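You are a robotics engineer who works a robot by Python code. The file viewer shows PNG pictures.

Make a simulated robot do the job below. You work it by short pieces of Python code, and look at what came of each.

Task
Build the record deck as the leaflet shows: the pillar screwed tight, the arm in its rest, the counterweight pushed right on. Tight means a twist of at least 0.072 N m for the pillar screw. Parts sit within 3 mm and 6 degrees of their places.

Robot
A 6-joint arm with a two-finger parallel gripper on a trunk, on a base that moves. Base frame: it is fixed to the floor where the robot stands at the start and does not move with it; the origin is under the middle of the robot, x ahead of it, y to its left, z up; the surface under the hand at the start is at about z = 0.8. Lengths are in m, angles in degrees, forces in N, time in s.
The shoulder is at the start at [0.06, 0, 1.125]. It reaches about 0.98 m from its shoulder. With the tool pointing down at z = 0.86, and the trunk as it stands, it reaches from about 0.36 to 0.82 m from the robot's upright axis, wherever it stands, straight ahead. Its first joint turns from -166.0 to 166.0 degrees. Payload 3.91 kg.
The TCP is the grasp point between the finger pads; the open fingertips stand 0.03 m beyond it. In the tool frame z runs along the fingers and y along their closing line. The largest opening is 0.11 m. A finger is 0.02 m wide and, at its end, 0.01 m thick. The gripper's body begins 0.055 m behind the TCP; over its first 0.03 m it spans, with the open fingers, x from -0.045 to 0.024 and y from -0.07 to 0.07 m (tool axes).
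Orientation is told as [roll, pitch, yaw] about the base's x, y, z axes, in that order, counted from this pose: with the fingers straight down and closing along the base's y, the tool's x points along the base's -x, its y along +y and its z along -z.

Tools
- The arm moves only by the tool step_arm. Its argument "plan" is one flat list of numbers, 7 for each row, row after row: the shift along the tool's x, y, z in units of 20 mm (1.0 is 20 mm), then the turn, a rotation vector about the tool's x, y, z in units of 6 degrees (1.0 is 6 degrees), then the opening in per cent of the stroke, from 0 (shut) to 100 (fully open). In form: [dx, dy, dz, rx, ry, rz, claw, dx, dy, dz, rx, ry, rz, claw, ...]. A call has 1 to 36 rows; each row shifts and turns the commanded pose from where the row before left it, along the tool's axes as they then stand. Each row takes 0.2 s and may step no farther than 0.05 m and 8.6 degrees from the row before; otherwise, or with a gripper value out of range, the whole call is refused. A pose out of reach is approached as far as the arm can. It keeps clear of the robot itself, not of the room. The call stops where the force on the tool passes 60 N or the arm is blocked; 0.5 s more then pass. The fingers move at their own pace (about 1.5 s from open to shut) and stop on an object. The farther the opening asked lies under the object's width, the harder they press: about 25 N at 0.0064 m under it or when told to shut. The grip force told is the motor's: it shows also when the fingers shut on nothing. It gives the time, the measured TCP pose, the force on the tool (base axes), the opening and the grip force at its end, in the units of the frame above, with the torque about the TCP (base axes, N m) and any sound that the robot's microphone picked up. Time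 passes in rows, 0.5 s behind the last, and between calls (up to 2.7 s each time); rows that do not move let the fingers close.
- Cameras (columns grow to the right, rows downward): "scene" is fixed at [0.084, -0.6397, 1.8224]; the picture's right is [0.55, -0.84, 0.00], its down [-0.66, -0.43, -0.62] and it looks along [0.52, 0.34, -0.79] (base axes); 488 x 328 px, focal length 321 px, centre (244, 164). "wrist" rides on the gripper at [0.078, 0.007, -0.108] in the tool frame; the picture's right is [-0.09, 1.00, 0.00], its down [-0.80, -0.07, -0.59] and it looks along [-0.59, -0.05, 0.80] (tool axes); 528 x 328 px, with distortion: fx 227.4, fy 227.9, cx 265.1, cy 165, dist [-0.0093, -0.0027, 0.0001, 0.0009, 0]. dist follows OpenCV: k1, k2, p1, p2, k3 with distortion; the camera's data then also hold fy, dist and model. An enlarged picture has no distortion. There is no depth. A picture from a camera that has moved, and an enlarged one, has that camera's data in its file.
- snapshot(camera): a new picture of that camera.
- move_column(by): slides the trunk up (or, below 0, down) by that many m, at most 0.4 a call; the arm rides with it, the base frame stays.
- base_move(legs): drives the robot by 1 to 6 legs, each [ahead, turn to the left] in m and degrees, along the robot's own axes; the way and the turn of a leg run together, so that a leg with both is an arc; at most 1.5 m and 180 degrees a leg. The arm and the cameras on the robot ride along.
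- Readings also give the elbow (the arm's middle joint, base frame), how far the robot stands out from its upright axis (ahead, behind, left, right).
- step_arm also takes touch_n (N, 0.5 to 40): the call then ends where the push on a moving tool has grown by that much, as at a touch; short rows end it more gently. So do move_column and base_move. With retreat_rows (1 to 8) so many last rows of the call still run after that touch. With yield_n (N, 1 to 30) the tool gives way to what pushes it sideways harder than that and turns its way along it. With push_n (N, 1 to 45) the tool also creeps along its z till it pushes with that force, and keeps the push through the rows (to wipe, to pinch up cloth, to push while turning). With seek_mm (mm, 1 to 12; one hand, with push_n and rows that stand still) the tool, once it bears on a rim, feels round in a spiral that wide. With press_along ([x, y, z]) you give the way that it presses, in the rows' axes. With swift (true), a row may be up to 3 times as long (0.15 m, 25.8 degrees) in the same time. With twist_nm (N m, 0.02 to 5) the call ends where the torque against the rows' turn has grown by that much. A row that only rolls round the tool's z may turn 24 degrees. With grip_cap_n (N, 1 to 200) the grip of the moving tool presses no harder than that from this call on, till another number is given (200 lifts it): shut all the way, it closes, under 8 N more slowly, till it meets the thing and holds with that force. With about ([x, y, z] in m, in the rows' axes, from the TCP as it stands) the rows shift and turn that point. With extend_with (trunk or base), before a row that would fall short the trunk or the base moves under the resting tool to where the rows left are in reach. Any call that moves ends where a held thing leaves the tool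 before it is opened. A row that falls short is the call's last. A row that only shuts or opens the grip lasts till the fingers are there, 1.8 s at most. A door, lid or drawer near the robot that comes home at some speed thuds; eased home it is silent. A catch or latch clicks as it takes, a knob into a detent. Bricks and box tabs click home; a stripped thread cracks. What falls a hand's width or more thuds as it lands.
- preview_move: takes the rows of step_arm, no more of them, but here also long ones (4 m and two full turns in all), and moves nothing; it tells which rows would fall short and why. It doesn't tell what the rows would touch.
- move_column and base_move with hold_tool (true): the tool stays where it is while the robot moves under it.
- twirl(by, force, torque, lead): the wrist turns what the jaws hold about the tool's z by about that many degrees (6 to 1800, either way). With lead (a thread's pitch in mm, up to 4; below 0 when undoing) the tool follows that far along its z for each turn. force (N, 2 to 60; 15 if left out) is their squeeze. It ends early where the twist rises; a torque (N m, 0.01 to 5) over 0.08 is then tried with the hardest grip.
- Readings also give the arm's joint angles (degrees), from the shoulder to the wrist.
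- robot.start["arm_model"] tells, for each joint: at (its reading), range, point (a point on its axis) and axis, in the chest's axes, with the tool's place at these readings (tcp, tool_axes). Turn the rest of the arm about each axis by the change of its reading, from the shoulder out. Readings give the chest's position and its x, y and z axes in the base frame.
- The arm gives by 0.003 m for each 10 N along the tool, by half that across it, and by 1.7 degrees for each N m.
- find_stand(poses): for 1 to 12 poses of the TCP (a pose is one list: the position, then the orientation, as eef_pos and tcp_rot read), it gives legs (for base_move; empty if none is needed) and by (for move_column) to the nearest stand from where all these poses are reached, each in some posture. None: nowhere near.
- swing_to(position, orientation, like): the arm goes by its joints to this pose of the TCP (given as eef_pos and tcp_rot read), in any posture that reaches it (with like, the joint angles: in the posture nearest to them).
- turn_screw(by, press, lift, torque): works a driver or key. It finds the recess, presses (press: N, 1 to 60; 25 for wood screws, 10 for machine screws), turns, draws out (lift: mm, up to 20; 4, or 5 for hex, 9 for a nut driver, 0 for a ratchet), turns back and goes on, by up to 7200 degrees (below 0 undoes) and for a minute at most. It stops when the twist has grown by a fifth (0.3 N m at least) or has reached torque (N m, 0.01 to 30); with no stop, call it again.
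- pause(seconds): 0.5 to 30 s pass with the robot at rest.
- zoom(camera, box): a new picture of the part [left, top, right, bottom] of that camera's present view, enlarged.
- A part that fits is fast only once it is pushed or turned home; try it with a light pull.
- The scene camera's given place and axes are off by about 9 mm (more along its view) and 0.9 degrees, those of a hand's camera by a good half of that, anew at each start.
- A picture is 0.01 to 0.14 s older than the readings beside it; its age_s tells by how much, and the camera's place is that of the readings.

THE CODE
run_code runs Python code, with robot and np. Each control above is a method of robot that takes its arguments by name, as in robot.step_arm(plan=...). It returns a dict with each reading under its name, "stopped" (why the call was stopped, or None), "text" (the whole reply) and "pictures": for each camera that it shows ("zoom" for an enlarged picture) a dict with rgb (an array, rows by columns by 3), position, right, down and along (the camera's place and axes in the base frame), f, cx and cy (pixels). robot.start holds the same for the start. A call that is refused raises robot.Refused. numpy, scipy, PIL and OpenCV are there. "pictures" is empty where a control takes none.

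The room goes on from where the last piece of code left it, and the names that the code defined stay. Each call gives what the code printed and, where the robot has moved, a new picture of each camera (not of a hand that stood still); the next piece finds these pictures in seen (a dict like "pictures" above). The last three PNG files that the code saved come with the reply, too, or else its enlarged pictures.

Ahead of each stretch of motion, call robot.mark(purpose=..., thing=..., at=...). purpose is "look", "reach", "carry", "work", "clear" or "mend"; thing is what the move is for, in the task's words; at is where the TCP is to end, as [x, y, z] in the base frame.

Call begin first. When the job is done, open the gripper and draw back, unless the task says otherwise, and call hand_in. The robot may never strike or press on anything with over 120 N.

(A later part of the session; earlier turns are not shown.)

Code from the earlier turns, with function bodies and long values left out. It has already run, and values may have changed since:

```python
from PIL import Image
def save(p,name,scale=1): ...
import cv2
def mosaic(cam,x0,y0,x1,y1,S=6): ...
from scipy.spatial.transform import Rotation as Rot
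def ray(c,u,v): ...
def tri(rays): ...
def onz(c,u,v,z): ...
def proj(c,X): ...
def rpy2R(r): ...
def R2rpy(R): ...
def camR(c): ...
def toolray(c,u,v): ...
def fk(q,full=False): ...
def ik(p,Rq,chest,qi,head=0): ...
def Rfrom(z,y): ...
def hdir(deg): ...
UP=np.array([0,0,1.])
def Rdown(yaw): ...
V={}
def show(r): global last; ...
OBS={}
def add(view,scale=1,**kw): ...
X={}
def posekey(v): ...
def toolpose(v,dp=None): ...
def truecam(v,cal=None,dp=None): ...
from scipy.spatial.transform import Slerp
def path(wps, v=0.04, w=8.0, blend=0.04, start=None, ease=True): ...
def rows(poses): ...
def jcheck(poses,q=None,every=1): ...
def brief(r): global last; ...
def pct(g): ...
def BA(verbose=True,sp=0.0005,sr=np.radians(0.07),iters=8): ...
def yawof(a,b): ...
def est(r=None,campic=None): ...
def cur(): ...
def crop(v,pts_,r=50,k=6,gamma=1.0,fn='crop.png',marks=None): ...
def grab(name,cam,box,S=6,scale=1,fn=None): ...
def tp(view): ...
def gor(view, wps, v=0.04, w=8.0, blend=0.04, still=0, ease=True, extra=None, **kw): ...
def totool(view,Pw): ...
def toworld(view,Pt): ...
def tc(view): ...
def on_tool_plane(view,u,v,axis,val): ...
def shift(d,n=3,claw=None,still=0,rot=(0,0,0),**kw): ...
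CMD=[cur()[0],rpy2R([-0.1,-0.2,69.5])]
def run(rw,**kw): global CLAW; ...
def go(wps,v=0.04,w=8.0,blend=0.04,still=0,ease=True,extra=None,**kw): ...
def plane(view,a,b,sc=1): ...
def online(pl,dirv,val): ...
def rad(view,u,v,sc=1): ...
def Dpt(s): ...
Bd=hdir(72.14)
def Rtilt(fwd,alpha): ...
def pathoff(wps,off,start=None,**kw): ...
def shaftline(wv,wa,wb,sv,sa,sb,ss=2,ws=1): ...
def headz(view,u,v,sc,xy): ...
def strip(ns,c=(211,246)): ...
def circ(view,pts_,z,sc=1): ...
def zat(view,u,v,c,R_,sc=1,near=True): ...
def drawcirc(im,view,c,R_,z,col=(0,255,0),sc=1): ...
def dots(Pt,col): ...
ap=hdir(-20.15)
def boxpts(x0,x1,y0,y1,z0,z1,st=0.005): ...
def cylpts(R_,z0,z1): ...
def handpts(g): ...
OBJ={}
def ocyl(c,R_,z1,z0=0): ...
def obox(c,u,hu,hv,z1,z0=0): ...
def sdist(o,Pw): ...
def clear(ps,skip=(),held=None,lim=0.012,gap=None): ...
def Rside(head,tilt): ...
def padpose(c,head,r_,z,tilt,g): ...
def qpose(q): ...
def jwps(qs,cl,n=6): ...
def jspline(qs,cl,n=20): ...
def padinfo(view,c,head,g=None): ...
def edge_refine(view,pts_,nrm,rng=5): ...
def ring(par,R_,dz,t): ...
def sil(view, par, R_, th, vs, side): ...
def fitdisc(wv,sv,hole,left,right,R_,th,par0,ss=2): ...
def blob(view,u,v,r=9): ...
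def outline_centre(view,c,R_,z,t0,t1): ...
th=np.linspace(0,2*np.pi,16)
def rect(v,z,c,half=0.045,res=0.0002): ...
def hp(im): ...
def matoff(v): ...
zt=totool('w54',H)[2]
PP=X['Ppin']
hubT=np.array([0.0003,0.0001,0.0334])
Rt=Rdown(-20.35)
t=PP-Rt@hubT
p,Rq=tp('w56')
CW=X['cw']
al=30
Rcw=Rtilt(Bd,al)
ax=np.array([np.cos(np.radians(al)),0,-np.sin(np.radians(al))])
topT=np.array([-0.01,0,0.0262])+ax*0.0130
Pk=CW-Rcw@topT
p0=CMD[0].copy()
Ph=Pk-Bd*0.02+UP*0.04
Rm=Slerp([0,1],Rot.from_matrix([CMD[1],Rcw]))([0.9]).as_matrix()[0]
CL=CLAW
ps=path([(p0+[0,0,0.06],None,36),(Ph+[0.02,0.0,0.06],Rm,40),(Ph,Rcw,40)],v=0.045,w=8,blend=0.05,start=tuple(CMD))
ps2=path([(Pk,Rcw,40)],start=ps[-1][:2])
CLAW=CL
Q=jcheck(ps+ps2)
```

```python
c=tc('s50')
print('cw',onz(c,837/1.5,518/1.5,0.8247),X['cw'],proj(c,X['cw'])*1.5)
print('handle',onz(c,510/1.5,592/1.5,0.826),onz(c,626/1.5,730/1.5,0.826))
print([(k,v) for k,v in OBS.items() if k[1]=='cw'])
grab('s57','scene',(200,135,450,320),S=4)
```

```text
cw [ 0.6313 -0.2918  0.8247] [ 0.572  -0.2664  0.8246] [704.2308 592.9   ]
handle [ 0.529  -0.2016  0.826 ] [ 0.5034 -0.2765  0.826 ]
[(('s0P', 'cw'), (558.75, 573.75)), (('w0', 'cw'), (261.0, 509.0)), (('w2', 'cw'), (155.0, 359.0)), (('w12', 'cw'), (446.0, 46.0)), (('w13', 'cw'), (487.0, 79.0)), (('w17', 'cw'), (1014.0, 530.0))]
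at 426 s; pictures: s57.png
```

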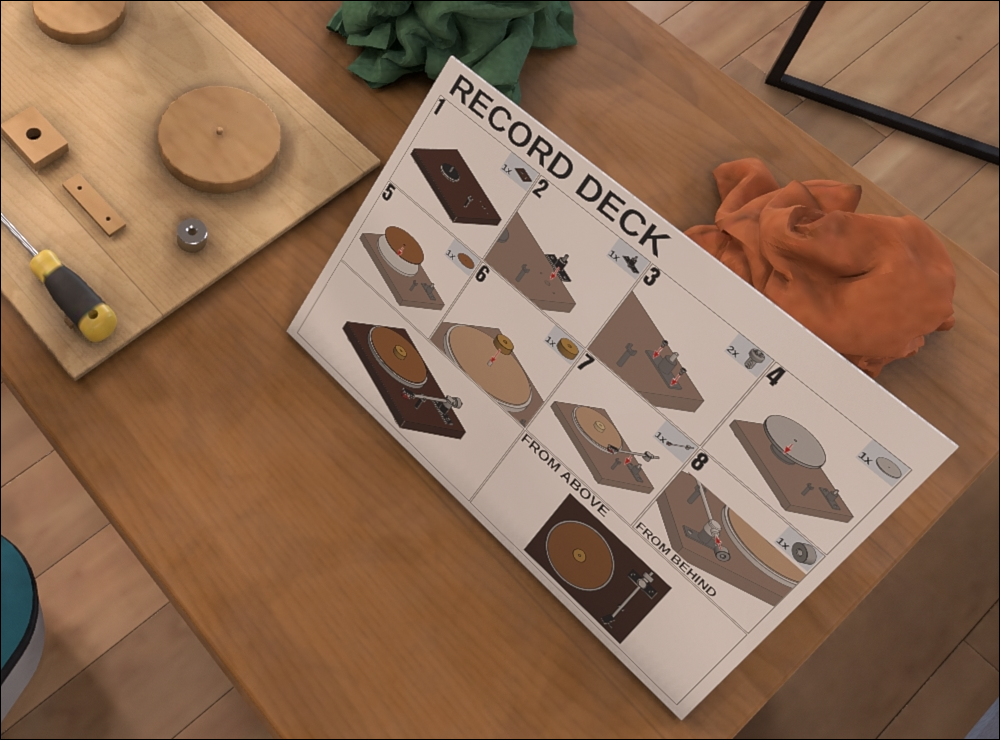

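```python
old=X['cw'].copy(); new=np.array([0.6313,-0.2918,0.8247]); mid=(old+new)/2
ims=[];names=[]
for k,v in V.items():
    try: c=tc(k)
    except Exception as e: continue
    h,w=v['rgb'].shape[:2]; ok=[]
    for P in (old,new):
        uv=proj(c,P); ok.append((P-c['position'])@c['along']>0.02 and 0<uv[0]<w and 0<uv[1]<h)
    if any(ok):
        g=np.arange(-0.07,0.07,0.0007); xx,yy=np.meshgrid(g,g); P=np.stack([mid[0]+xx,mid[1]-yy,0*xx+0.82],-1); uv=proj(c,P).astype(np.float32)
        im=cv2.remap(v['rgb'],uv[...,0],uv[...,1],cv2.INTER_LINEAR)[:200,:200].copy(); cv2.putText(im,k,(3,15),0,0.55,(0,255,0),2); ims.append(im); names.append(k)
print(names); print(list(V.keys()))
while len(ims)%7: ims.append(np.zeros_like(ims[0]))
Image.fromarray(np.vstack([np.hstack(ims[i:i+7]) for i in range(0,len(ims),7)])).save('hist.png')
```

```text
['s0P', 'w0', 'w0F', 's0F', 'w1a', 'w2', 's2', 's6', 'w12', 'w12b', 'w13', 's15', 'w17', 's17', 'w17b', 'w18', 's18', 'w19', 's19', 'w20', 's20', 'w29', 's29', 'w30', 's31', 's40', 's50', 's57']
['s0P', 's0Q', 'w0', 'w0F', 's0G', 's0F', 'w1a', 'w1b', 's1', 'w2', 'w2b', 's2', 'w3', 'w4', 's4', 'w4b', 'w4c', 'w5', 'w6', 's6', 'w6b', 'w6c', 'w7', 'w7b', 'w8', 's8', 'w8b', 'w8c', 'w9', 'w9b', 'w10', 'w11', 'w12', 's12', 'w12b', 'w13', 'w14', 'w14b', 'w15', 's15', 'w16', 'w17', 's17', 'w17b', 's17b', 'w18', 's18', 'w19', 's19', 'w20', 's20', 'w21', 's21', 'w21b', 'w21c', 'w22', 's22', 'w23', 's23', 'w24', 's24', 'w25', 'w26', 's26', 'w26b', 'w27', 's27', 'w28', 's28', 'w29', 's29', 'w29b', 'w30', 'w30b', 'w31', 's31', 'w32', 's32', 'w33', 's33', 'w33b', 'w34', 'w35', 's35', 'w36', 's36', 'w37', 's37', 'w38', 's38', 'w39', 'w40', 's40', 'w41', 's41', 'w42', 's42', 'w43', 's43', 'w44', 's44', 'w45', 'w46', 'w47', 's47', 'w48', 's48', 'w49', 'lf',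 's50', 'w50', 's51', 'w52', 's52', 'w53', 'w54', 'w55', 's55', 'w56', 's56', 's57']
at 426 s; pictures: hist.png
```

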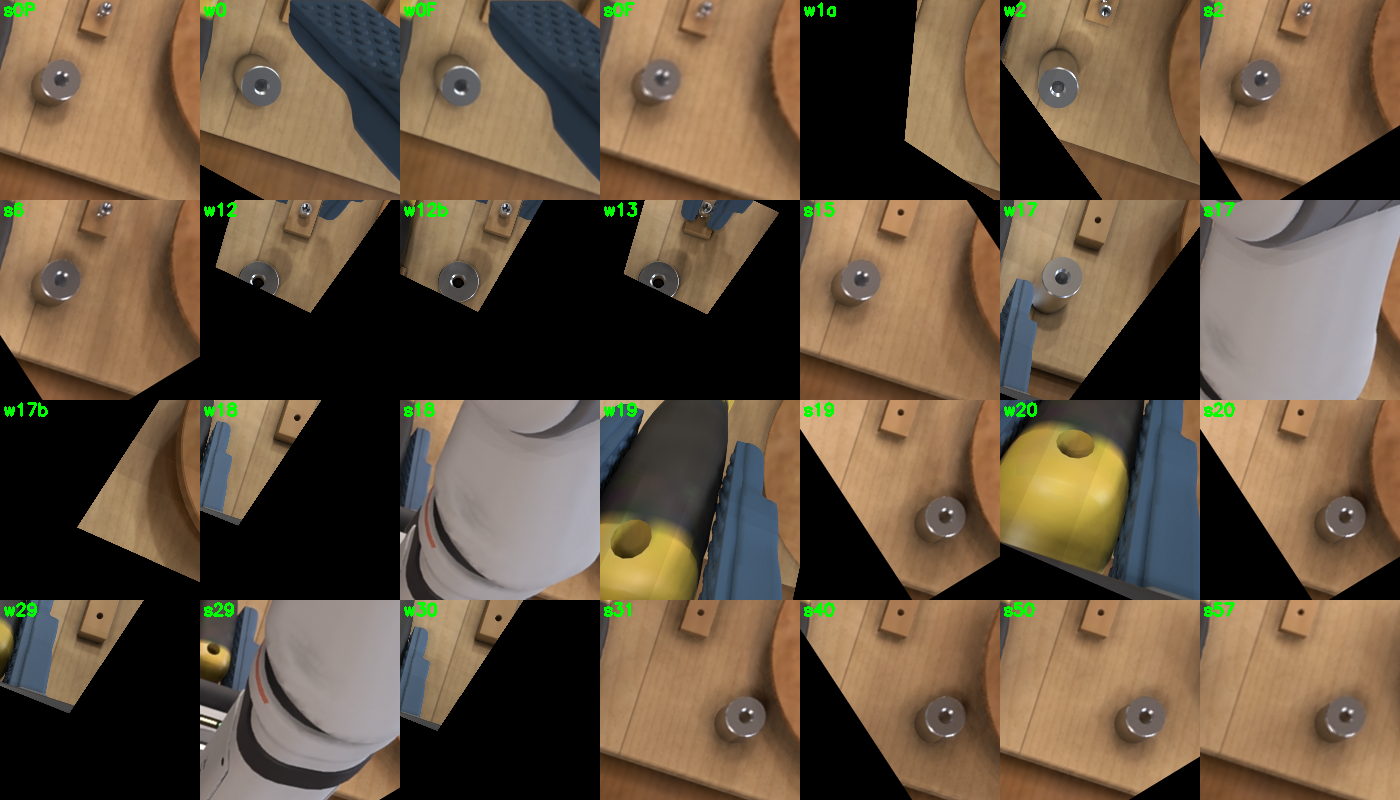

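```python
c=tc('s57')
BLl=onz(c,288,332,0.803); BRl=onz(c,683,718,0.803); e=(BRl-BLl); W=np.linalg.norm(e); e/=W
def onplane(u,v,P,n):
    o,d=ray(c,u,v); return o+d*((P-o)@n)/(d@n)
TLl=onplane(452,57,BLl,e); TRl=onplane(958,447,BRl,e); print(BLl,BRl,TLl,TRl,W,np.linalg.norm(TLl-BLl))
LP=np.array([BLl+e*W*a+(TLl-BLl)*b for a in np.linspace(0,1,45) for b in np.linspace(0,1,35)])
# also the prop behind it: fill down to the table
LP=np.vstack([LP]+[np.c_[LP[:,:2],0.8+(LP[:,2]-0.8)*f] for f in (0.25,0.5,0.75)])
from scipy.spatial import cKDTree
LT=cKDTree(LP); OBJ.pop('leaflet',None)
for k in list(OBS):
    if k[1]=='cw': OBS.pop(k)
X.pop('cw'); CW=np.array([0.6313,-0.2918,0.8246]); OBJ['cw']=('c',CW[:2].copy(),0.0135,0,0.8247)
def armclear(p,Rq,q,ch):
    hp=handpts(0.044); d={n:LT.query(p+P@Rq.T)[0].min() for n,P in hp.items()}
    _,_,js=fk(q,True); el,wr=js[2]+ch,js[4]+ch
    d['fore']=LT.query(np.array([el+(wr-el)*t for t in np.linspace(0,1,20)]))[0].min()-0.055
    return {k:round(v*1e3) for k,v in d.items() if v<0.1}
ch=np.array(last['chest position'])
for psi in (72,60,50,40,30,20):
    Rq=Rtilt(hdir(psi),30); P_=CW-Rq@topT; q,e_=ik(P_,Rq,ch,np.array([60,50,105,40,78,18.]),0)
    print(psi,np.round(q),round(e_,3),armclear(P_,Rq,q,ch)); clear([(P_,Rq,40)],skip=('cw','table','board'),lim=0.04)
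```

```text
[ 0.5996 -0.4139  0.803 ] [ 0.4819 -0.8176  0.803 ] [ 0.7433 -0.4558  1.0646] [ 0.6228 -0.8587  1.067 ] 0.4204990334938818 0.30144518906350165
72 [57. 54. 95. 43. 82. 24.] 0.0 {'f+': 53, 'f-': 73, 'body': 7, 'cam': 58, 'wrist': 16, 'fore': 20}
clearances: {('f+', 'mstand'): (32.1, 0), ('f-', 'holder'): (39.2, 0)}
60 [ 59.  51. 102.  51.  75.  24.] 0.0 {'f+': 48, 'f-': 86, 'body': 14, 'cam': 74, 'wrist': 36, 'fore': 55}
clearances: {('f+', 'mstand'): (35.6, 0.5), ('f-', 'holder'): (34.3, 0)}
50 [ 61.  49. 108.  59.  70.  23.] 0.0 {'f+': 51, 'f-': 98, 'body': 24, 'cam': 85, 'wrist': 54, 'fore': 83}
clearances: {('f+', 'mstand'): (39.8, 0), ('f-', 'holder'): (31.6, 0), ('body', 'handle'): (27.2, 0)}
40 [ 62.  47. 114.  69.  66.  20.] 0.0 {'f+': 58, 'body': 36, 'cam': 95, 'wrist': 72}
clearances: {('f-', 'holder'): (30.2, 0), ('f-', 'handle'): (37.4, 0), ('body', 'handle'): (14.0, 0)}
30 [ 63.  45. 121.  79.  62.  17.] 0.0 {'f+': 68, 'body': 47, 'wrist': 89}
clearances: {('f-', 'holder'): (30.0, 0), ('f-', 'handle'): (31.6, 0), ('body', 'handle'): (8.2, 0), ('wrist', 'handle'): (37.4, 0.5)}
20 [ 62.  43. 126.  91.  59.  12.] 0.0 {'f+': 76, 'body': 60}
clearances: {('f-', 'holder'): (30.6, 0), ('f-', 'handle'): (28.0, 0), ('body', 'handle'): (5.8, 0), ('wrist', 'handle'): (25.3, 0)}
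at 426 s; pictures: none, as the robot has not moved
```

```python
psi=48; Rcw=Rtilt(hdir(psi),30); Pk=CW-Rcw@topT; Ph=Pk-hdir(psi)*0.008+UP*0.035
Rm=Slerp([0,1],Rot.from_matrix([CMD[1],Rcw]))([0.93]).as_matrix()[0]
p0=CMD[0].copy()
WP=[(p0+[0,0,0.065],None,36),(Ph+[0.0,0.01,0.075],Rm,40),(Ph,Rcw,40)]
CL=CLAW; CLAW=36
ps=path(WP,v=0.045,w=8,blend=0.05,start=tuple(CMD))
ps2=path([(Pk,Rcw,40)],start=ps[-1][:2]); CLAW=CL
Q=jcheck(ps+ps2); print(len(ps)); clear(ps+ps2,lim=0.03)
for (a_,b_,c_),q in zip(ps+ps2,Q): print(np.round(a_,3),np.round(q[:6]),armclear(a_,b_,q[:6],ch))
```

```text
q min [-16.   25.4  79.3  -0.   54.5  20.9   0. ] max [ 61.9  48.3 113.8  61.1  74.2  36.3   0. ] maxstep [5.8 4.1 5.9 5.6 3.1 2.5 0. ] end [ 61.   48.3 109.4  61.1  69.2  22.5   0. ]
21
clearances: {('f+', 'hub'): (7.7, 0), ('f+', 'tube'): (16.6, 1), ('f+', 'pillar'): (9.7, 0), ('f-', 'hub'): (6.0, 0), ('f-', 'tube'): (14.9, 0), ('f-', 'pillar'): (7.9, 0), ('f+', 'cw'): (7.8, 22.5), ('f-', 'cw'): (7.8, 22.5), ('f+', 'board'): (2.4, 24), ('f-', 'board'): (2.4, 24), ('f+', 'table'): (8.7, 24), ('f-', 'table'): (8.7, 24), ('body', 'handle'): (24.4, 24), ('body', 'table'): (20.9, 24), ('body', 'board'): (27.9, 24)}
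[0.864 0.172 0.907] [-16.  43.  81.  -0.  56.  36.] {}
[0.864 0.172 0.922] [-16.  42.  81.  -0.  57.  36.] {}
[0.864 0.172 0.95 ] [-16.  40.  79.   0.  60.  36.] {}
[0.856 0.156 0.97 ] [-14.  37.  81.   3.  61.  36.] {}
[0.839 0.124 0.969] [-10.  34.  87.   8.  58.  36.] {}
[0.822 0.092 0.967] [-5. 32. 93. 13. 56. 34.] {}
[0.805 0.06  0.965] [-1. 29. 98. 19. 55. 32.] {}
[0.788 0.028 0.963] [  4.  28. 102.  24.  54.  30.] {}
[ 0.771 -0.004  0.961] [ 10.  26. 105.  29.  55.  27.] {}
[ 0.754 -0.036  0.96 ] [ 15.  26. 108.  34.  56.  25.] {}
[ 0.737 -0.068  0.958] [ 21.  25. 111.  38.  57.  23.] {}
[ 0.72  -0.1    0.956] [ 27.  26. 112.  42.  59.  22.] {}
[ 0.703 -0.132  0.954] [ 32.  26. 113.  45.  62.  21.] {}
[ 0.686 -0.165  0.952] [ 38.  27. 114.  47.  64.  21.] {}
[ 0.669 -0.197  0.95 ] [ 44.  29. 114.  49.  67.  22.] {}
[ 0.652 -0.229  0.948] [ 49.  30. 113.  50.  70.  23.] {}
[ 0.635 -0.261  0.946] [ 54.  32. 112.  52.  72.  25.] {'body': 97}
[ 0.62  -0.29   0.939] [ 59.  34. 111.  53.  74.  28.] {'body': 78}
[ 0.614 -0.305  0.911] [ 61.  39. 110.  56.  73.  28.] {'f+': 81, 'body': 59, 'wrist': 97}
[ 0.614 -0.309  0.883] [ 62.  42. 110.  58.  72.  26.] {'f+': 67, 'body': 45, 'wrist': 84}
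[ 0.614 -0.311  0.868] [ 62.  44. 110.  59.  71.  26.] {'f+': 60, 'body': 38, 'wrist': 77}
[ 0.614 -0.311  0.868] [ 62.  44. 110.  59.  71.  26.] {'f+': 60, 'body': 38, 'wrist': 77}
[ 0.615 -0.309  0.86 ] [ 62.  45. 110.  60.  71.  25.] {'f+': 57, 'body': 35, 'cam': 97, 'wrist': 72}
[ 0.618 -0.306  0.842] [ 61.  47. 110.  61.  70.  23.] {'f+': 53, 'body': 29, 'cam': 90, 'wrist': 62, 'fore': 93}
[ 0.619 -0.305  0.833] [ 61.  48. 109.  61.  69.  23.] {'f+': 52, 'body': 26, 'cam': 87, 'wrist': 58, 'fore': 87}
at 426 s; pictures: none, as the robot has not moved
```

```python
robot.mark(purpose="clear",thing="tonearm",at=[float(p0[0]),float(p0[1]),0.97])
r=run([[0]*6+[36]])
robot.mark(purpose="reach",thing="counterweight",at=[float(x) for x in Pk])
r=go(WP,v=0.045,w=8,blend=0.05)
grab('w58','wrist',(190,50,340,205))
grab('s58','scene',(140,60,215,135),scale=2)
```

```text
time_s: 427.0 | eef_pos: [0.8646, 0.1728, 0.9062] | tcp_rot: [-0.2, 0.0, -20.5] | wrist_force: [0.4, 0.1, -0.5] | mean force: [-0.35, 0.26, 0.35] | ft_torque: [0.01, 0.02, 0.02] | finger_gap: 0.0392 | grip_force: 0.0 | joint angles: [-15.9, 43.5, 0.0, 81.0, -0.2, 55.7, 36.5] | joints allow a turn about the tool's z of: [130.0, -200.0]
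   meas-cmd mm [ 0.  -0.  -0.7] deg [-0.16  0.1  -0.11]
time_s: 431.4 | eef_pos: [0.6141, -0.3105, 0.8664] | tcp_rot: [-0.2, 60.3, -131.7] | wrist_force: [0.2, -0.3, 0.7] | ft_torque: [0.02, 0.01, 0.01] | finger_gap: 0.0433 | grip_force: 0.0 | joint angles: [62.0, 44.5, 0.0, 109.7, 59.1, 71.7, 25.5] | joints allow a turn about the tool's z of: [140.0, -190.0]
   meas-cmd mm [-0.1  0.4 -1.7] deg [ 0.29 -0.16  0.4 ]
at 431 s; pictures: scene, wrist, w58.png, s58.png
```

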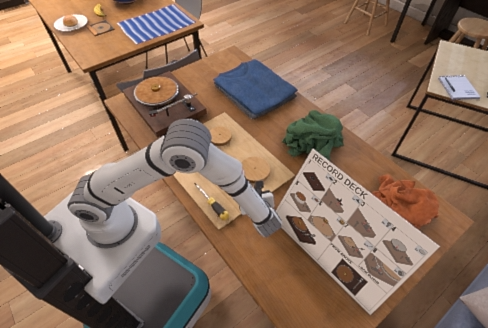

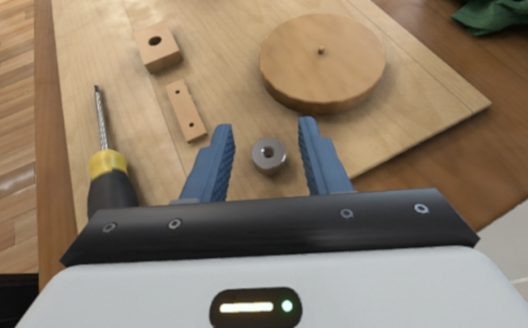

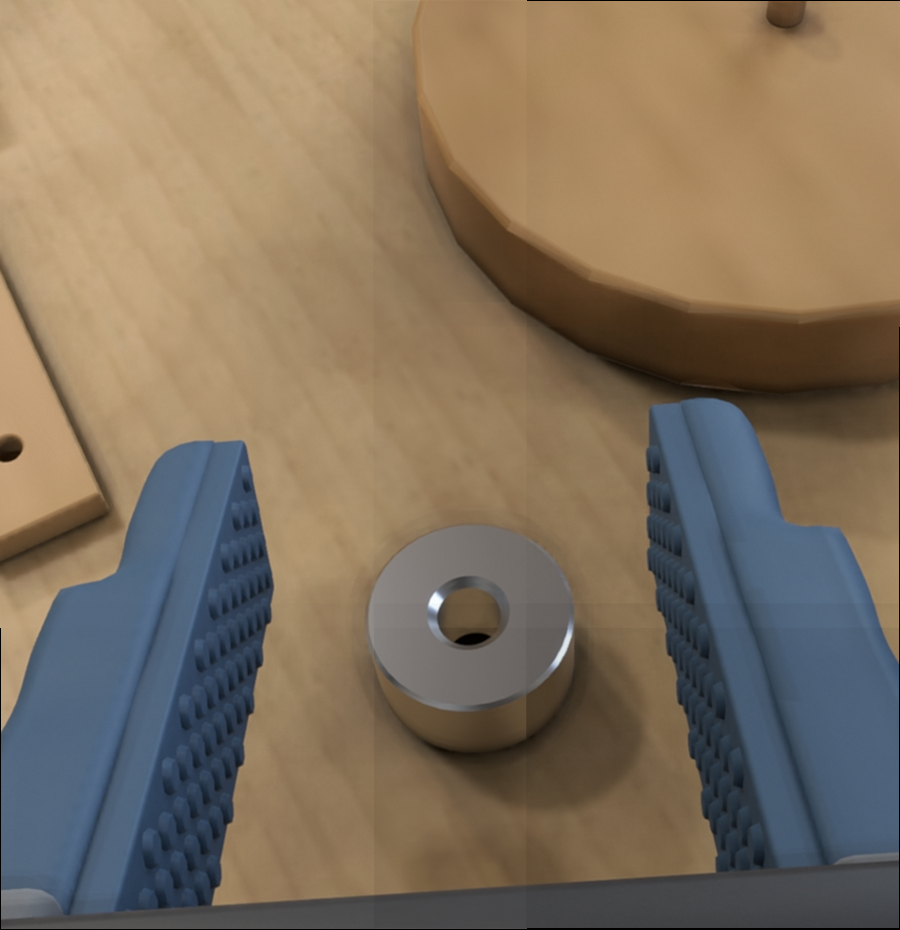

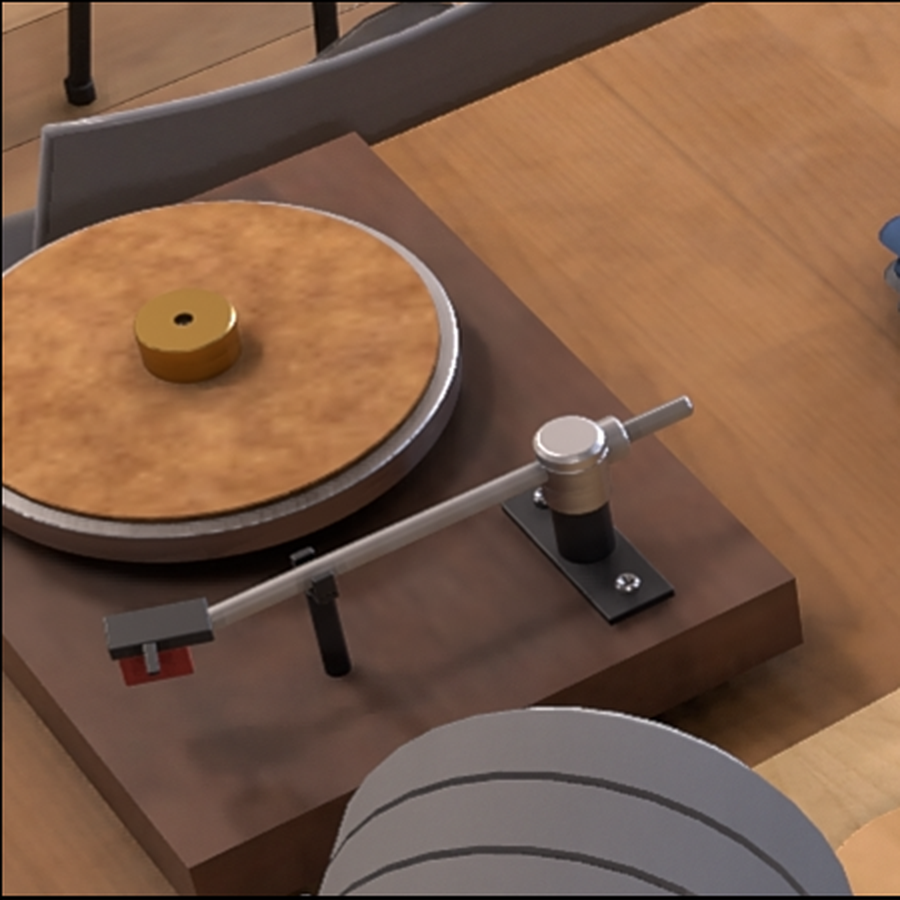

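```python
add('w58',cw=(469,612.5),mat=(785,12)) if False else add('w58',cw=(469,612.5))
add('s50',1.5,cw=(837,518))
BA(['cw'])
c=tc('w58'); p,Rq=tp('w58'); print(p,R2rpy(Rq))
f_=hdir(psi); l_=hdir(psi+90)
for z in (0.8236,0.8246):
  C=onz(c,469,612.5,z); print(C)
  for nm,(u,v),dz in (('L',(368,622),-0.001),('R',(576,612),-0.001),('far',(470,523),0),('near',(472,711),-0.001),('base',(474,752),0.808-z),('chL',(428,613),0),('chR',(510,611),0),('hL',(438,617),-0.0015),('hR',(501,615),-0.0015)):
    d=onz(c,u,v,z+dz)-C; print('  ',nm,np.round([d@f_*1e3,d@l_*1e3],1))
```

```text
chi2 231 n 279
scene [-5.8807 10.7107 -2.7118] [-0.1145  0.2506 -0.1062]
wrist [-2.4116  0.6287  0.0525] [-0.1088 -0.3859  0.0938] sd [0.21 0.15 0.28] [0.05 0.05 0.04] f [0.0095 0.0298 0.0009]
  big w0 pc1 [-0.8  3.8]
  big w2 sb1 [-3.2  6. ]
  big w31 fRm [-0.2 -5.9]
  big w31 fLm [0.6 6.1]
  big w7b fLp [-4.1 -0.3]
cw [ 0.63   -0.2925  0.8272] [1.4 1.3 3.3]
[ 0.614  -0.3105  0.8666] [  -0.1465   60.3253 -131.7231]
[ 0.631  -0.2911  0.8236]
   L [ 0.2 13.7]
   R [ -0.5 -14.2]
   far [13.7 -0.7]
   near [-13.8   0.3]
   base [-13.9   1. ]
   chL [0.4 5.5]
   chR [-0.2 -5.5]
   hL [0.4 4.3]
   hR [ 0.  -4.2]
[ 0.6307 -0.2915  0.8246]
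   L [ 0.2 13.6]
   R [ -0.5 -14.1]
   far [13.6 -0.7]
   near [-13.7   0.3]
   base [-13.4   1. ]
   chL [0.4 5.4]
   chR [-0.2 -5.4]
   hL [0.4 4.2]
   hR [ 0.1 -4.2]
at 431 s; pictures: none, as the robot has not moved
```

```python
CW=np.array([0.6310,-0.2914,0.8246]); Pk=CW-Rcw@topT+[0,0,0.0002]
print(CMD[0],R2rpy(CMD[1]))
CMD[0]=p.copy(); CMD[1]=Rot.from_matrix([Rq,CMD[1]]).mean().as_matrix()
r=go([(Pk,Rcw,35)],v=0.008,ease=False,touch_n=8)
grab('w59','wrist',(190,70,340,205))
p,Rq=tp('w59'); print(p-Pk,R2rpy(Rq))
```

```text
[ 0.6141 -0.3107  0.8677] [  -0.0295   60.0651 -131.9447]
time_s: 433.5 | eef_pos: [0.6203, -0.3058, 0.833] | tcp_rot: [-0.3, 59.8, -132.5] | wrist_force: [0.2, -0.2, 0.4] | ft_torque: [-0.02, 0.02, -0.02] | finger_gap: 0.0383 | grip_force: 0.0 | joint angles: [61.1, 48.3, 0.0, 109.3, 61.0, 69.1, 22.9] | joints allow a turn about the tool's z of: [150.0, -190.0]
   meas-cmd mm [ 0.9 -1.2 -0.4] deg [-0.01  0.25 -0.18]
[ 0.0009 -0.0012 -0.0004] [  -0.3472   59.8246 -132.4825]
at 434 s; pictures: scene, wrist, w59.png
```

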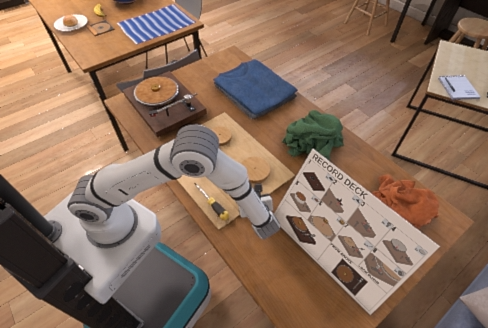

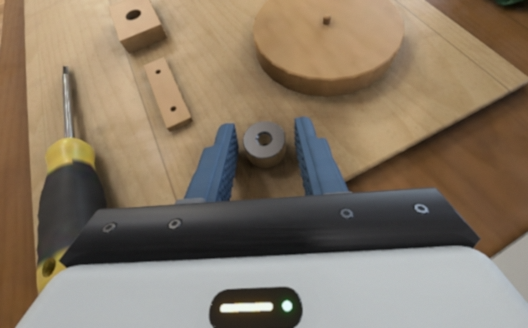

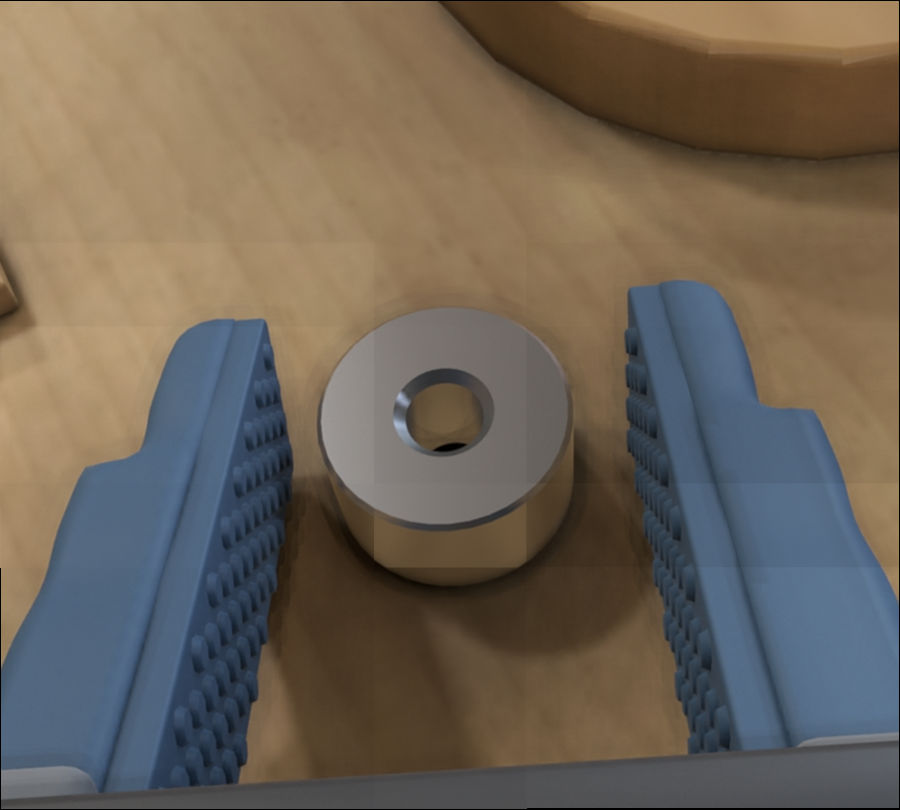

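```python
r=run([[0]*6+[0]])
grab('w60','wrist',(190,70,340,205))
```

```text
time_s: 434.1 | eef_pos: [0.6207, -0.3054, 0.8332] | tcp_rot: [-0.3, 60.0, -132.4] | wrist_force: [-0.1, 0.5, 0.8] | mean force: [0.06, 0.02, 0.28] | ft_torque: [0.03, -0.02, 0.04] | finger_gap: 0.0273 | grip_force: 24.9 | joint angles: [61.1, 48.3, 0.0, 109.3, 61.0, 69.1, 22.9] | joints allow a turn about the tool's z of: [150.0, -190.0]
   meas-cmd mm [ 0.7 -0.5 -0.1] deg [ 0.06  0.13 -0.1 ]
at 434 s; pictures: scene, wrist, w60.png
```

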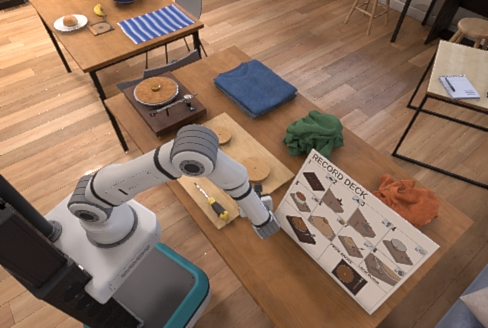

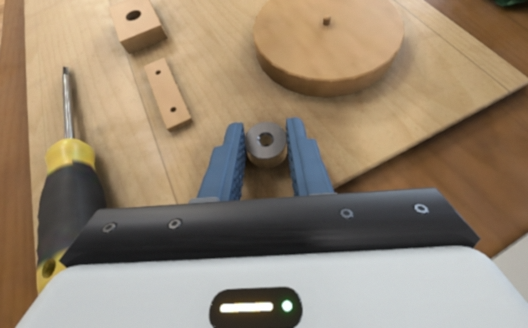

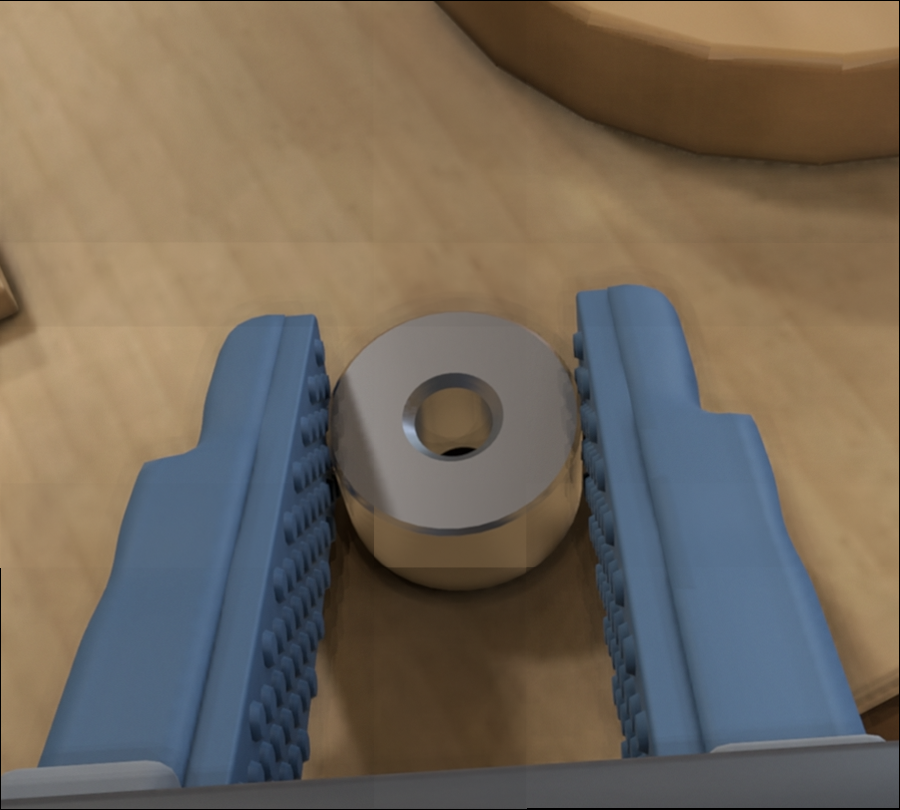

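```python
p,Rq=tp('w60'); c=tc('w60'); print(p,R2rpy(Rq))
for z in (0.8235,0.824,0.8245):
    C=onz(c,452.8,417,z); print(z,totool('w60',C)*1e3,[np.round(np.linalg.norm((onz(c,u,v,zz)-C)[:2])*1e3,2) for u,v,zz in ((456,311,z),(455,536,z-0.001),(329,425,z-0.001),(581,415,z-0.001),(458,590,0.808))])
cwT=totool('w60',onz(c,452.8,417,0.824)); axT=Rq.T@UP; print(cwT,axT)
c=tc('s58')
for z in (0.8995,0.9005): print('hubtop',onz(c,570/2,438.5/2,z),PP)
for z in (0.891,0.892): 
    se=onz(c,686/2,405.5/2,z); te=onz(c,213/2,615/2,z); print('stub',se,te,np.degrees(np.arctan2(*(se-te)[1::-1])),np.cross(hdir(-20.4),se-PP)[2])
aT=hdir(-20.4); bT=hdir(69.6)
SE=np.r_[(PP+aT*0.049)[:2],0.8918]
def Rplace(axw,axT):
    # rotate so that the weight's axis (tool frame) points along axw, closing axis level
    y=np.array([0,1.,0]); y=y-axT*(y@axT); y/=np.linalg.norm(y); A=np.c_[axT,y,np.cross(axT,y)]
    yw=np.cross(UP,-axw); yw/=np.linalg.norm(yw); B=np.c_[axw,yw,np.cross(axw,yw)]
    return B@A.T
Rpl=Rplace(-aT,axT); print(R2rpy(Rpl))
Php=SE+aT*0.010-Rpl@cwT; print(Php)
Rm=Slerp([0,1],Rot.from_matrix([CMD[1],Rpl]))([0.04,0.95]).as_matrix()
WP=[(CMD[0]+[0.005,0.012,0.10],Rm[0],None),(Php+aT*0.005-bT*0.015+UP*0.06,Rm[1],None),(Php,Rpl,None)]
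ps=path(WP,v=0.042,w=8,blend=0.05,start=tuple(CMD)); print(len(ps)); Q=jcheck(ps)
e1=np.cross(axT,[0,1,0]); held=np.vstack([cwT-axT*s+0.014*(np.outer(np.cos(th),e1)+np.outer(np.sin(th),[0,1,0])) for s in (0,0.017)])
clear(ps,skip=('cw',),held=held,gap=0.028,lim=0.04)
for (a_,b_,c_),q in zip(ps,Q): print(np.round(a_,3),np.round(q[:6]),armclear(a_,b_,q[:6],ch))
Pend=PP+aT*0.0205; Pend[2]=SE[2]; clear([(Pend-Rpl@cwT,Rpl,0)],skip=('cw',),held=held,gap=0.028,lim=0.04)
```

```text
[ 0.6202 -0.3055  0.8333] [  -0.3392   59.9244 -132.4256]
0.8235 [ 0.5648  0.0445 20.579 ] [np.float64(13.63), np.float64(13.77), np.float64(13.77), np.float64(13.89), np.float64(13.96)]
0.824 [ 0.8538  0.0715 20.0802] [np.float64(13.58), np.float64(13.72), np.float64(13.72), np.float64(13.83), np.float64(13.68)]
0.8245 [ 1.1429  0.0986 19.5814] [np.float64(13.52), np.float64(13.66), np.float64(13.67), np.float64(13.78), np.float64(13.4)]
[0.0009 0.0001 0.0201] [ 0.8654 -0.003  -0.5011]
hubtop [0.8641 0.1719 0.8995] [0.8633 0.1719 0.8937]
hubtop [0.8632 0.171  0.9005] [0.8633 0.1719 0.8937]
stub [0.9094 0.1553 0.891 ] [0.7289 0.2238 0.891 ] -20.772646515354417 0.0005232247692631715
stub [0.9085 0.1545 0.892 ] [0.7282 0.2228 0.892 ] -20.77264651535439 -0.000580332250104832
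[ -0.     -30.0751 -20.57  ]
[0.9098 0.1545 0.9096]
23
q min [-19.1  22.6  91.3 -40.   28.3  16.6   0. ] max [ 61.   48.3 117.5  61.1  71.   71.6   0. ] maxstep [ 5.4  5.   4.2 11.   4.5  7.4  0. ] end [-19.1  40.1  92.2 -40.   29.8  71.6   0. ]
clearances: {('f+', 'table'): (8.7, 0), ('f+', 'board'): (2.4, 0), ('f-', 'table'): (8.7, 0), ('f-', 'board'): (2.4, 0), ('f-', 'holder'): (37.9, 0), ('body', 'table'): (20.9, 0), ('body', 'board'): (28.1, 0), ('body', 'handle'): (24.8, 0), ('held', 'table'): (6.0, 0), ('held', 'board'): (-0.3, 0), ('f+', 'tube'): (8.4, 21.5), ('held', 'tube'): (10.7, 21), ('f-', 'tube'): (10.2, 22), ('f+', 'hub'): (27.8, 22.5), ('f+', 'pillar'): (32.7, 22), ('f-', 'hub'): (27.7, 22), ('f+', 'plinth'): (33.1, 22), ('f-', 'plinth'): (33.0, 22), ('f-', 'pillar'): (32.6, 22), ('held', 'plinth'): (32.5, 22.5), ('cam', 'tube'): (39.7, 22)}
[ 0.62  -0.305  0.833] [ 61.  48. 109.  61.  69.  23.] {'f+': 52, 'body': 26, 'cam': 86, 'wrist': 57, 'fore': 87}
[ 0.62  -0.304  0.847] [ 61.  46. 110.  61.  69.  23.] {'f+': 57, 'body': 32, 'cam': 93, 'wrist': 64, 'fore': 93}
[ 0.622 -0.3    0.873] [ 60.  43. 111.  60.  70.  25.] {'f+': 67, 'body': 44, 'wrist': 77}
[ 0.625 -0.293  0.909] [ 59.  38. 112.  58.  71.  27.] {'f+': 85, 'body': 63, 'wrist': 94}
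[ 0.635 -0.278  0.93 ] [ 57.  34. 113.  57.  70.  26.] {'body': 79}
[ 0.651 -0.253  0.937] [ 53.  31. 115.  57.  67.  24.] {'body': 99}
[ 0.669 -0.226  0.939] [ 48.  29. 116.  57.  62.  21.] {}
[ 0.687 -0.199  0.941] [ 43.  27. 117.  56.  58.  19.] {}
[ 0.705 -0.172  0.944] [ 37.  26. 117.  55.  54.  17.] {}
[ 0.723 -0.145  0.946] [ 32.  24. 117.  54.  49.  17.] {}
[ 0.74  -0.118  0.948] [ 27.  23. 117.  51.  45.  17.] {}
[ 0.758 -0.09   0.95 ] [ 21.  23. 116.  48.  40.  18.] {}
[ 0.776 -0.063  0.953] [ 16.  23. 115.  42.  36.  21.] {}
[ 0.794 -0.036  0.955] [ 11.  23. 113.  36.  33.  25.] {}
[ 0.812 -0.009  0.957] [  6.  24. 110.  27.  30.  31.] {}
[0.83  0.018 0.959] [  1.  25. 108.  17.  29.  38.] {}
[0.848 0.045 0.962] [ -4.  27. 104.   6.  28.  46.] {}
[0.866 0.072 0.964] [ -8.  29. 101.  -5.  29.  52.] {}
[0.883 0.099 0.966] [-12.  31.  97. -15.  31.  58.] {}
[0.901 0.126 0.967] [-15.  34.  93. -23.  33.  61.] {}
[0.909 0.144 0.948] [-17.  37.  91. -31.  32.  65.] {}
[0.91  0.151 0.922] [-19.  39.  92. -37.  31.  69.] {}
[0.91  0.155 0.91 ] [-19.  40.  92. -40.  30.  72.] {}
clearances: {('f+', 'plinth'): (33.0, 0), ('f+', 'hub'): (1.7, 0), ('f+', 'tube'): (9.7, 0), ('f+', 'pillar'): (5.5, 0), ('f-', 'plinth'): (33.0, 0), ('f-', 'hub'): (1.7, 0), ('f-', 'tube'): (10.1, 0), ('f-', 'pillar'): (5.4, 0), ('cam', 'tube'): (39.7, 0), ('cam', 'shell'): (37.8, 0.5), ('held', 'plinth'): (32.2, 0.5), ('held', 'hub'): (7.5, 0), ('held', 'tube'): (8.2, 0), ('held', 'pillar'): (9.6, 0)}
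at 434 s; pictures: none, as the robot has not moved
```

```python
Pfin=Pend-Rpl@cwT
robot.mark(purpose="carry",thing="counterweight onto the tonearm's stub",at=[float(x) for x in Php])
r=go(WP,v=0.042,w=8,blend=0.05)
grab('w61','wrist',(190,70,340,215))
grab('s61','scene',(160,60,225,125),scale=2)
```

```text
time_s: 439.0 | eef_pos: [0.9119, 0.1532, 0.9092] | tcp_rot: [0.2, -30.1, -20.8] | wrist_force: [0.1, 0.8, -2.0] | ft_torque: [0.02, -0.03, 0.01] | finger_gap: 0.0273 | grip_force: 24.9 | joint angles: [-18.9, 40.2, 0.0, 91.9, -39.8, 29.8, 71.6] | joints allow a turn about the tool's z of: [100.0, -240.0]
   meas-cmd mm [ 1.9 -0.7  0. ] deg [ 0.16 -0.09 -0.17]
at 439 s; pictures: scene, wrist, w61.png, s61.png
```

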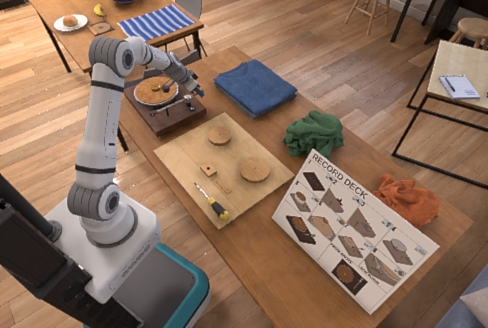

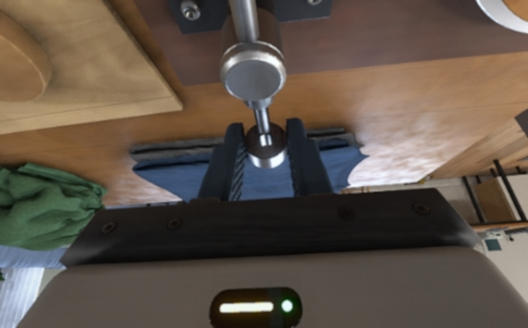

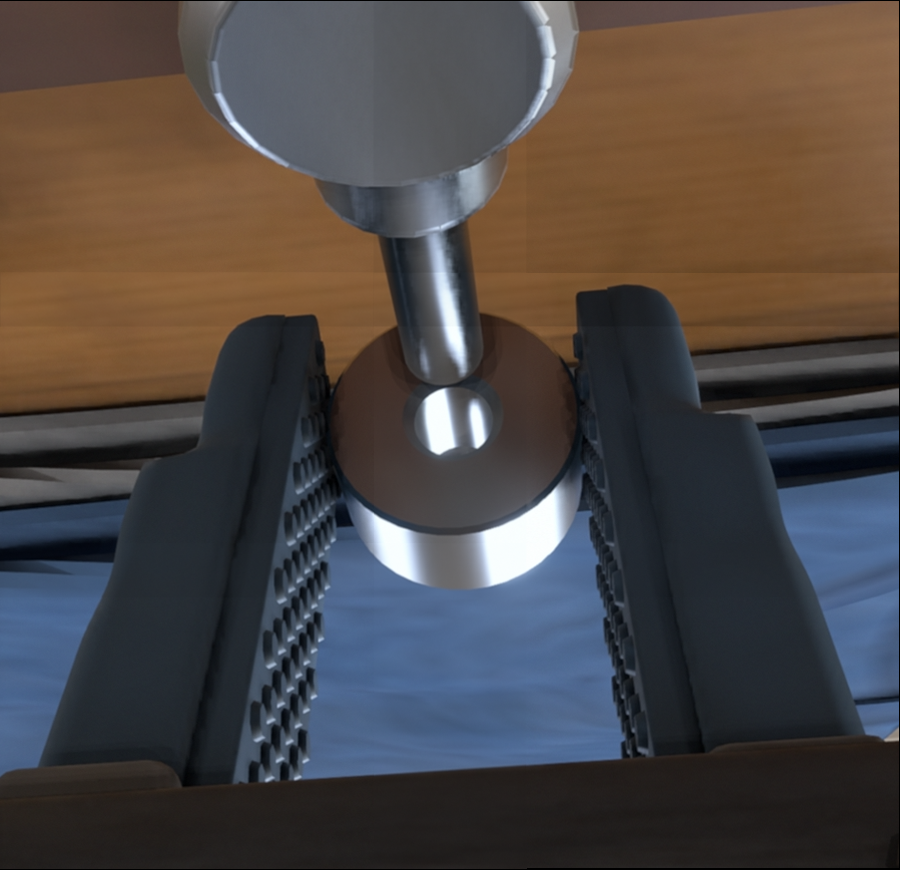

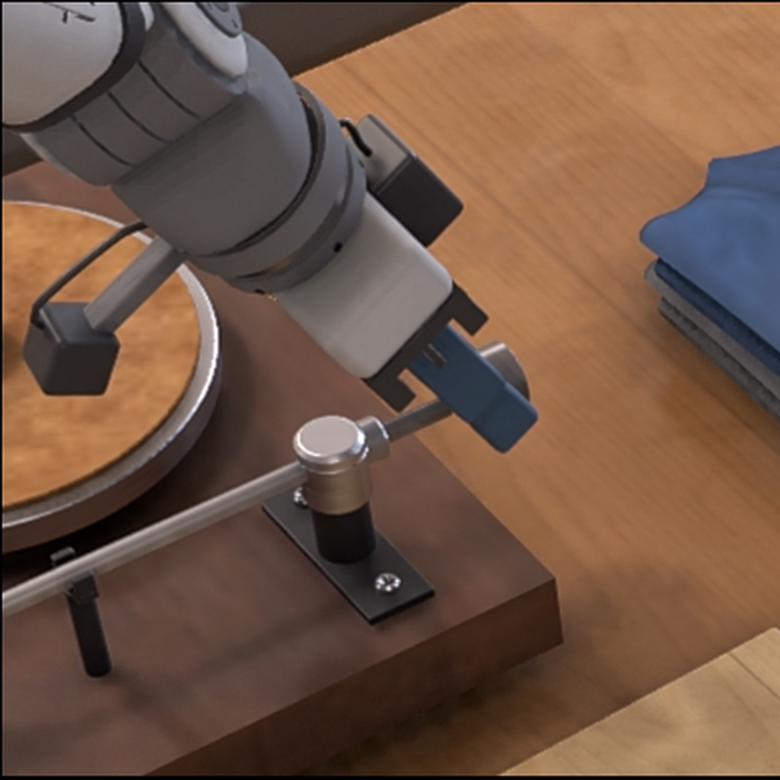

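```python
grab('w61b','wrist',(170,0,340,170))
c=tc('w61b'); p,Rq=tp('w61b'); print(p,R2rpy(Rq))
def model(o,yaw):
    a=hdir(yaw); b=hdir(yaw+90); t=np.linspace(0,2*np.pi,40); out=[]
    out.append(o+0.0106*(np.outer(np.cos(t),a)+np.outer(np.sin(t),b)))
    axp=o-UP*0.0083
    out.append(axp+a*0.0203+0.0073*(np.outer(np.cos(t),UP)+np.outer(np.sin(t),b)))
    out.append(axp+a*0.048+0.0039*(np.outer(np.cos(t),UP)+np.outer(np.sin(t),b)))
    return out
def overlay(v,curves,fn,box=None,k=2):
    im=cv2.resize((255*(V[v]['rgb']/255.)**0.75).astype(np.uint8),None,fx=k,fy=k,interpolation=cv2.INTER_CUBIC)
    for cu in curves:
        for u,w in proj(tc(v),cu): cv2.circle(im,(int(u*k),int(w*k)),1,(0,255,0),-1)
    if box: im=im[box[1]*k:box[3]*k,box[0]*k:box[2]*k]
    Image.fromarray(im).save(fn)
o=np.r_[PP[:2],0.9002]
scr=[np.array([X['PL']+[0,0,0.0035],X['PR']+[0,0,0.0035],X['P3'],X['P4']])]
overlay('w61b',model(o,-20.5)+scr,'ov.png',box=(250,200,750,900))
overlay('w54',model(np.array(toworld('w54',[0.0002,0.0001,zt])),-108.1),'ov2.png',box=(300,700,620,1200))
print(proj(c,scr[0]))
```

```text
[0.9117 0.1538 0.9096] [  0.2089 -30.1013 -20.8467]
[[867.9242 -32.7605]
 [112.9726  62.2776]
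 [ 71.5442 204.0779]
 [959.7714  97.9186]]
at 439 s; pictures: w61b.png, ov.png, ov2.png
```

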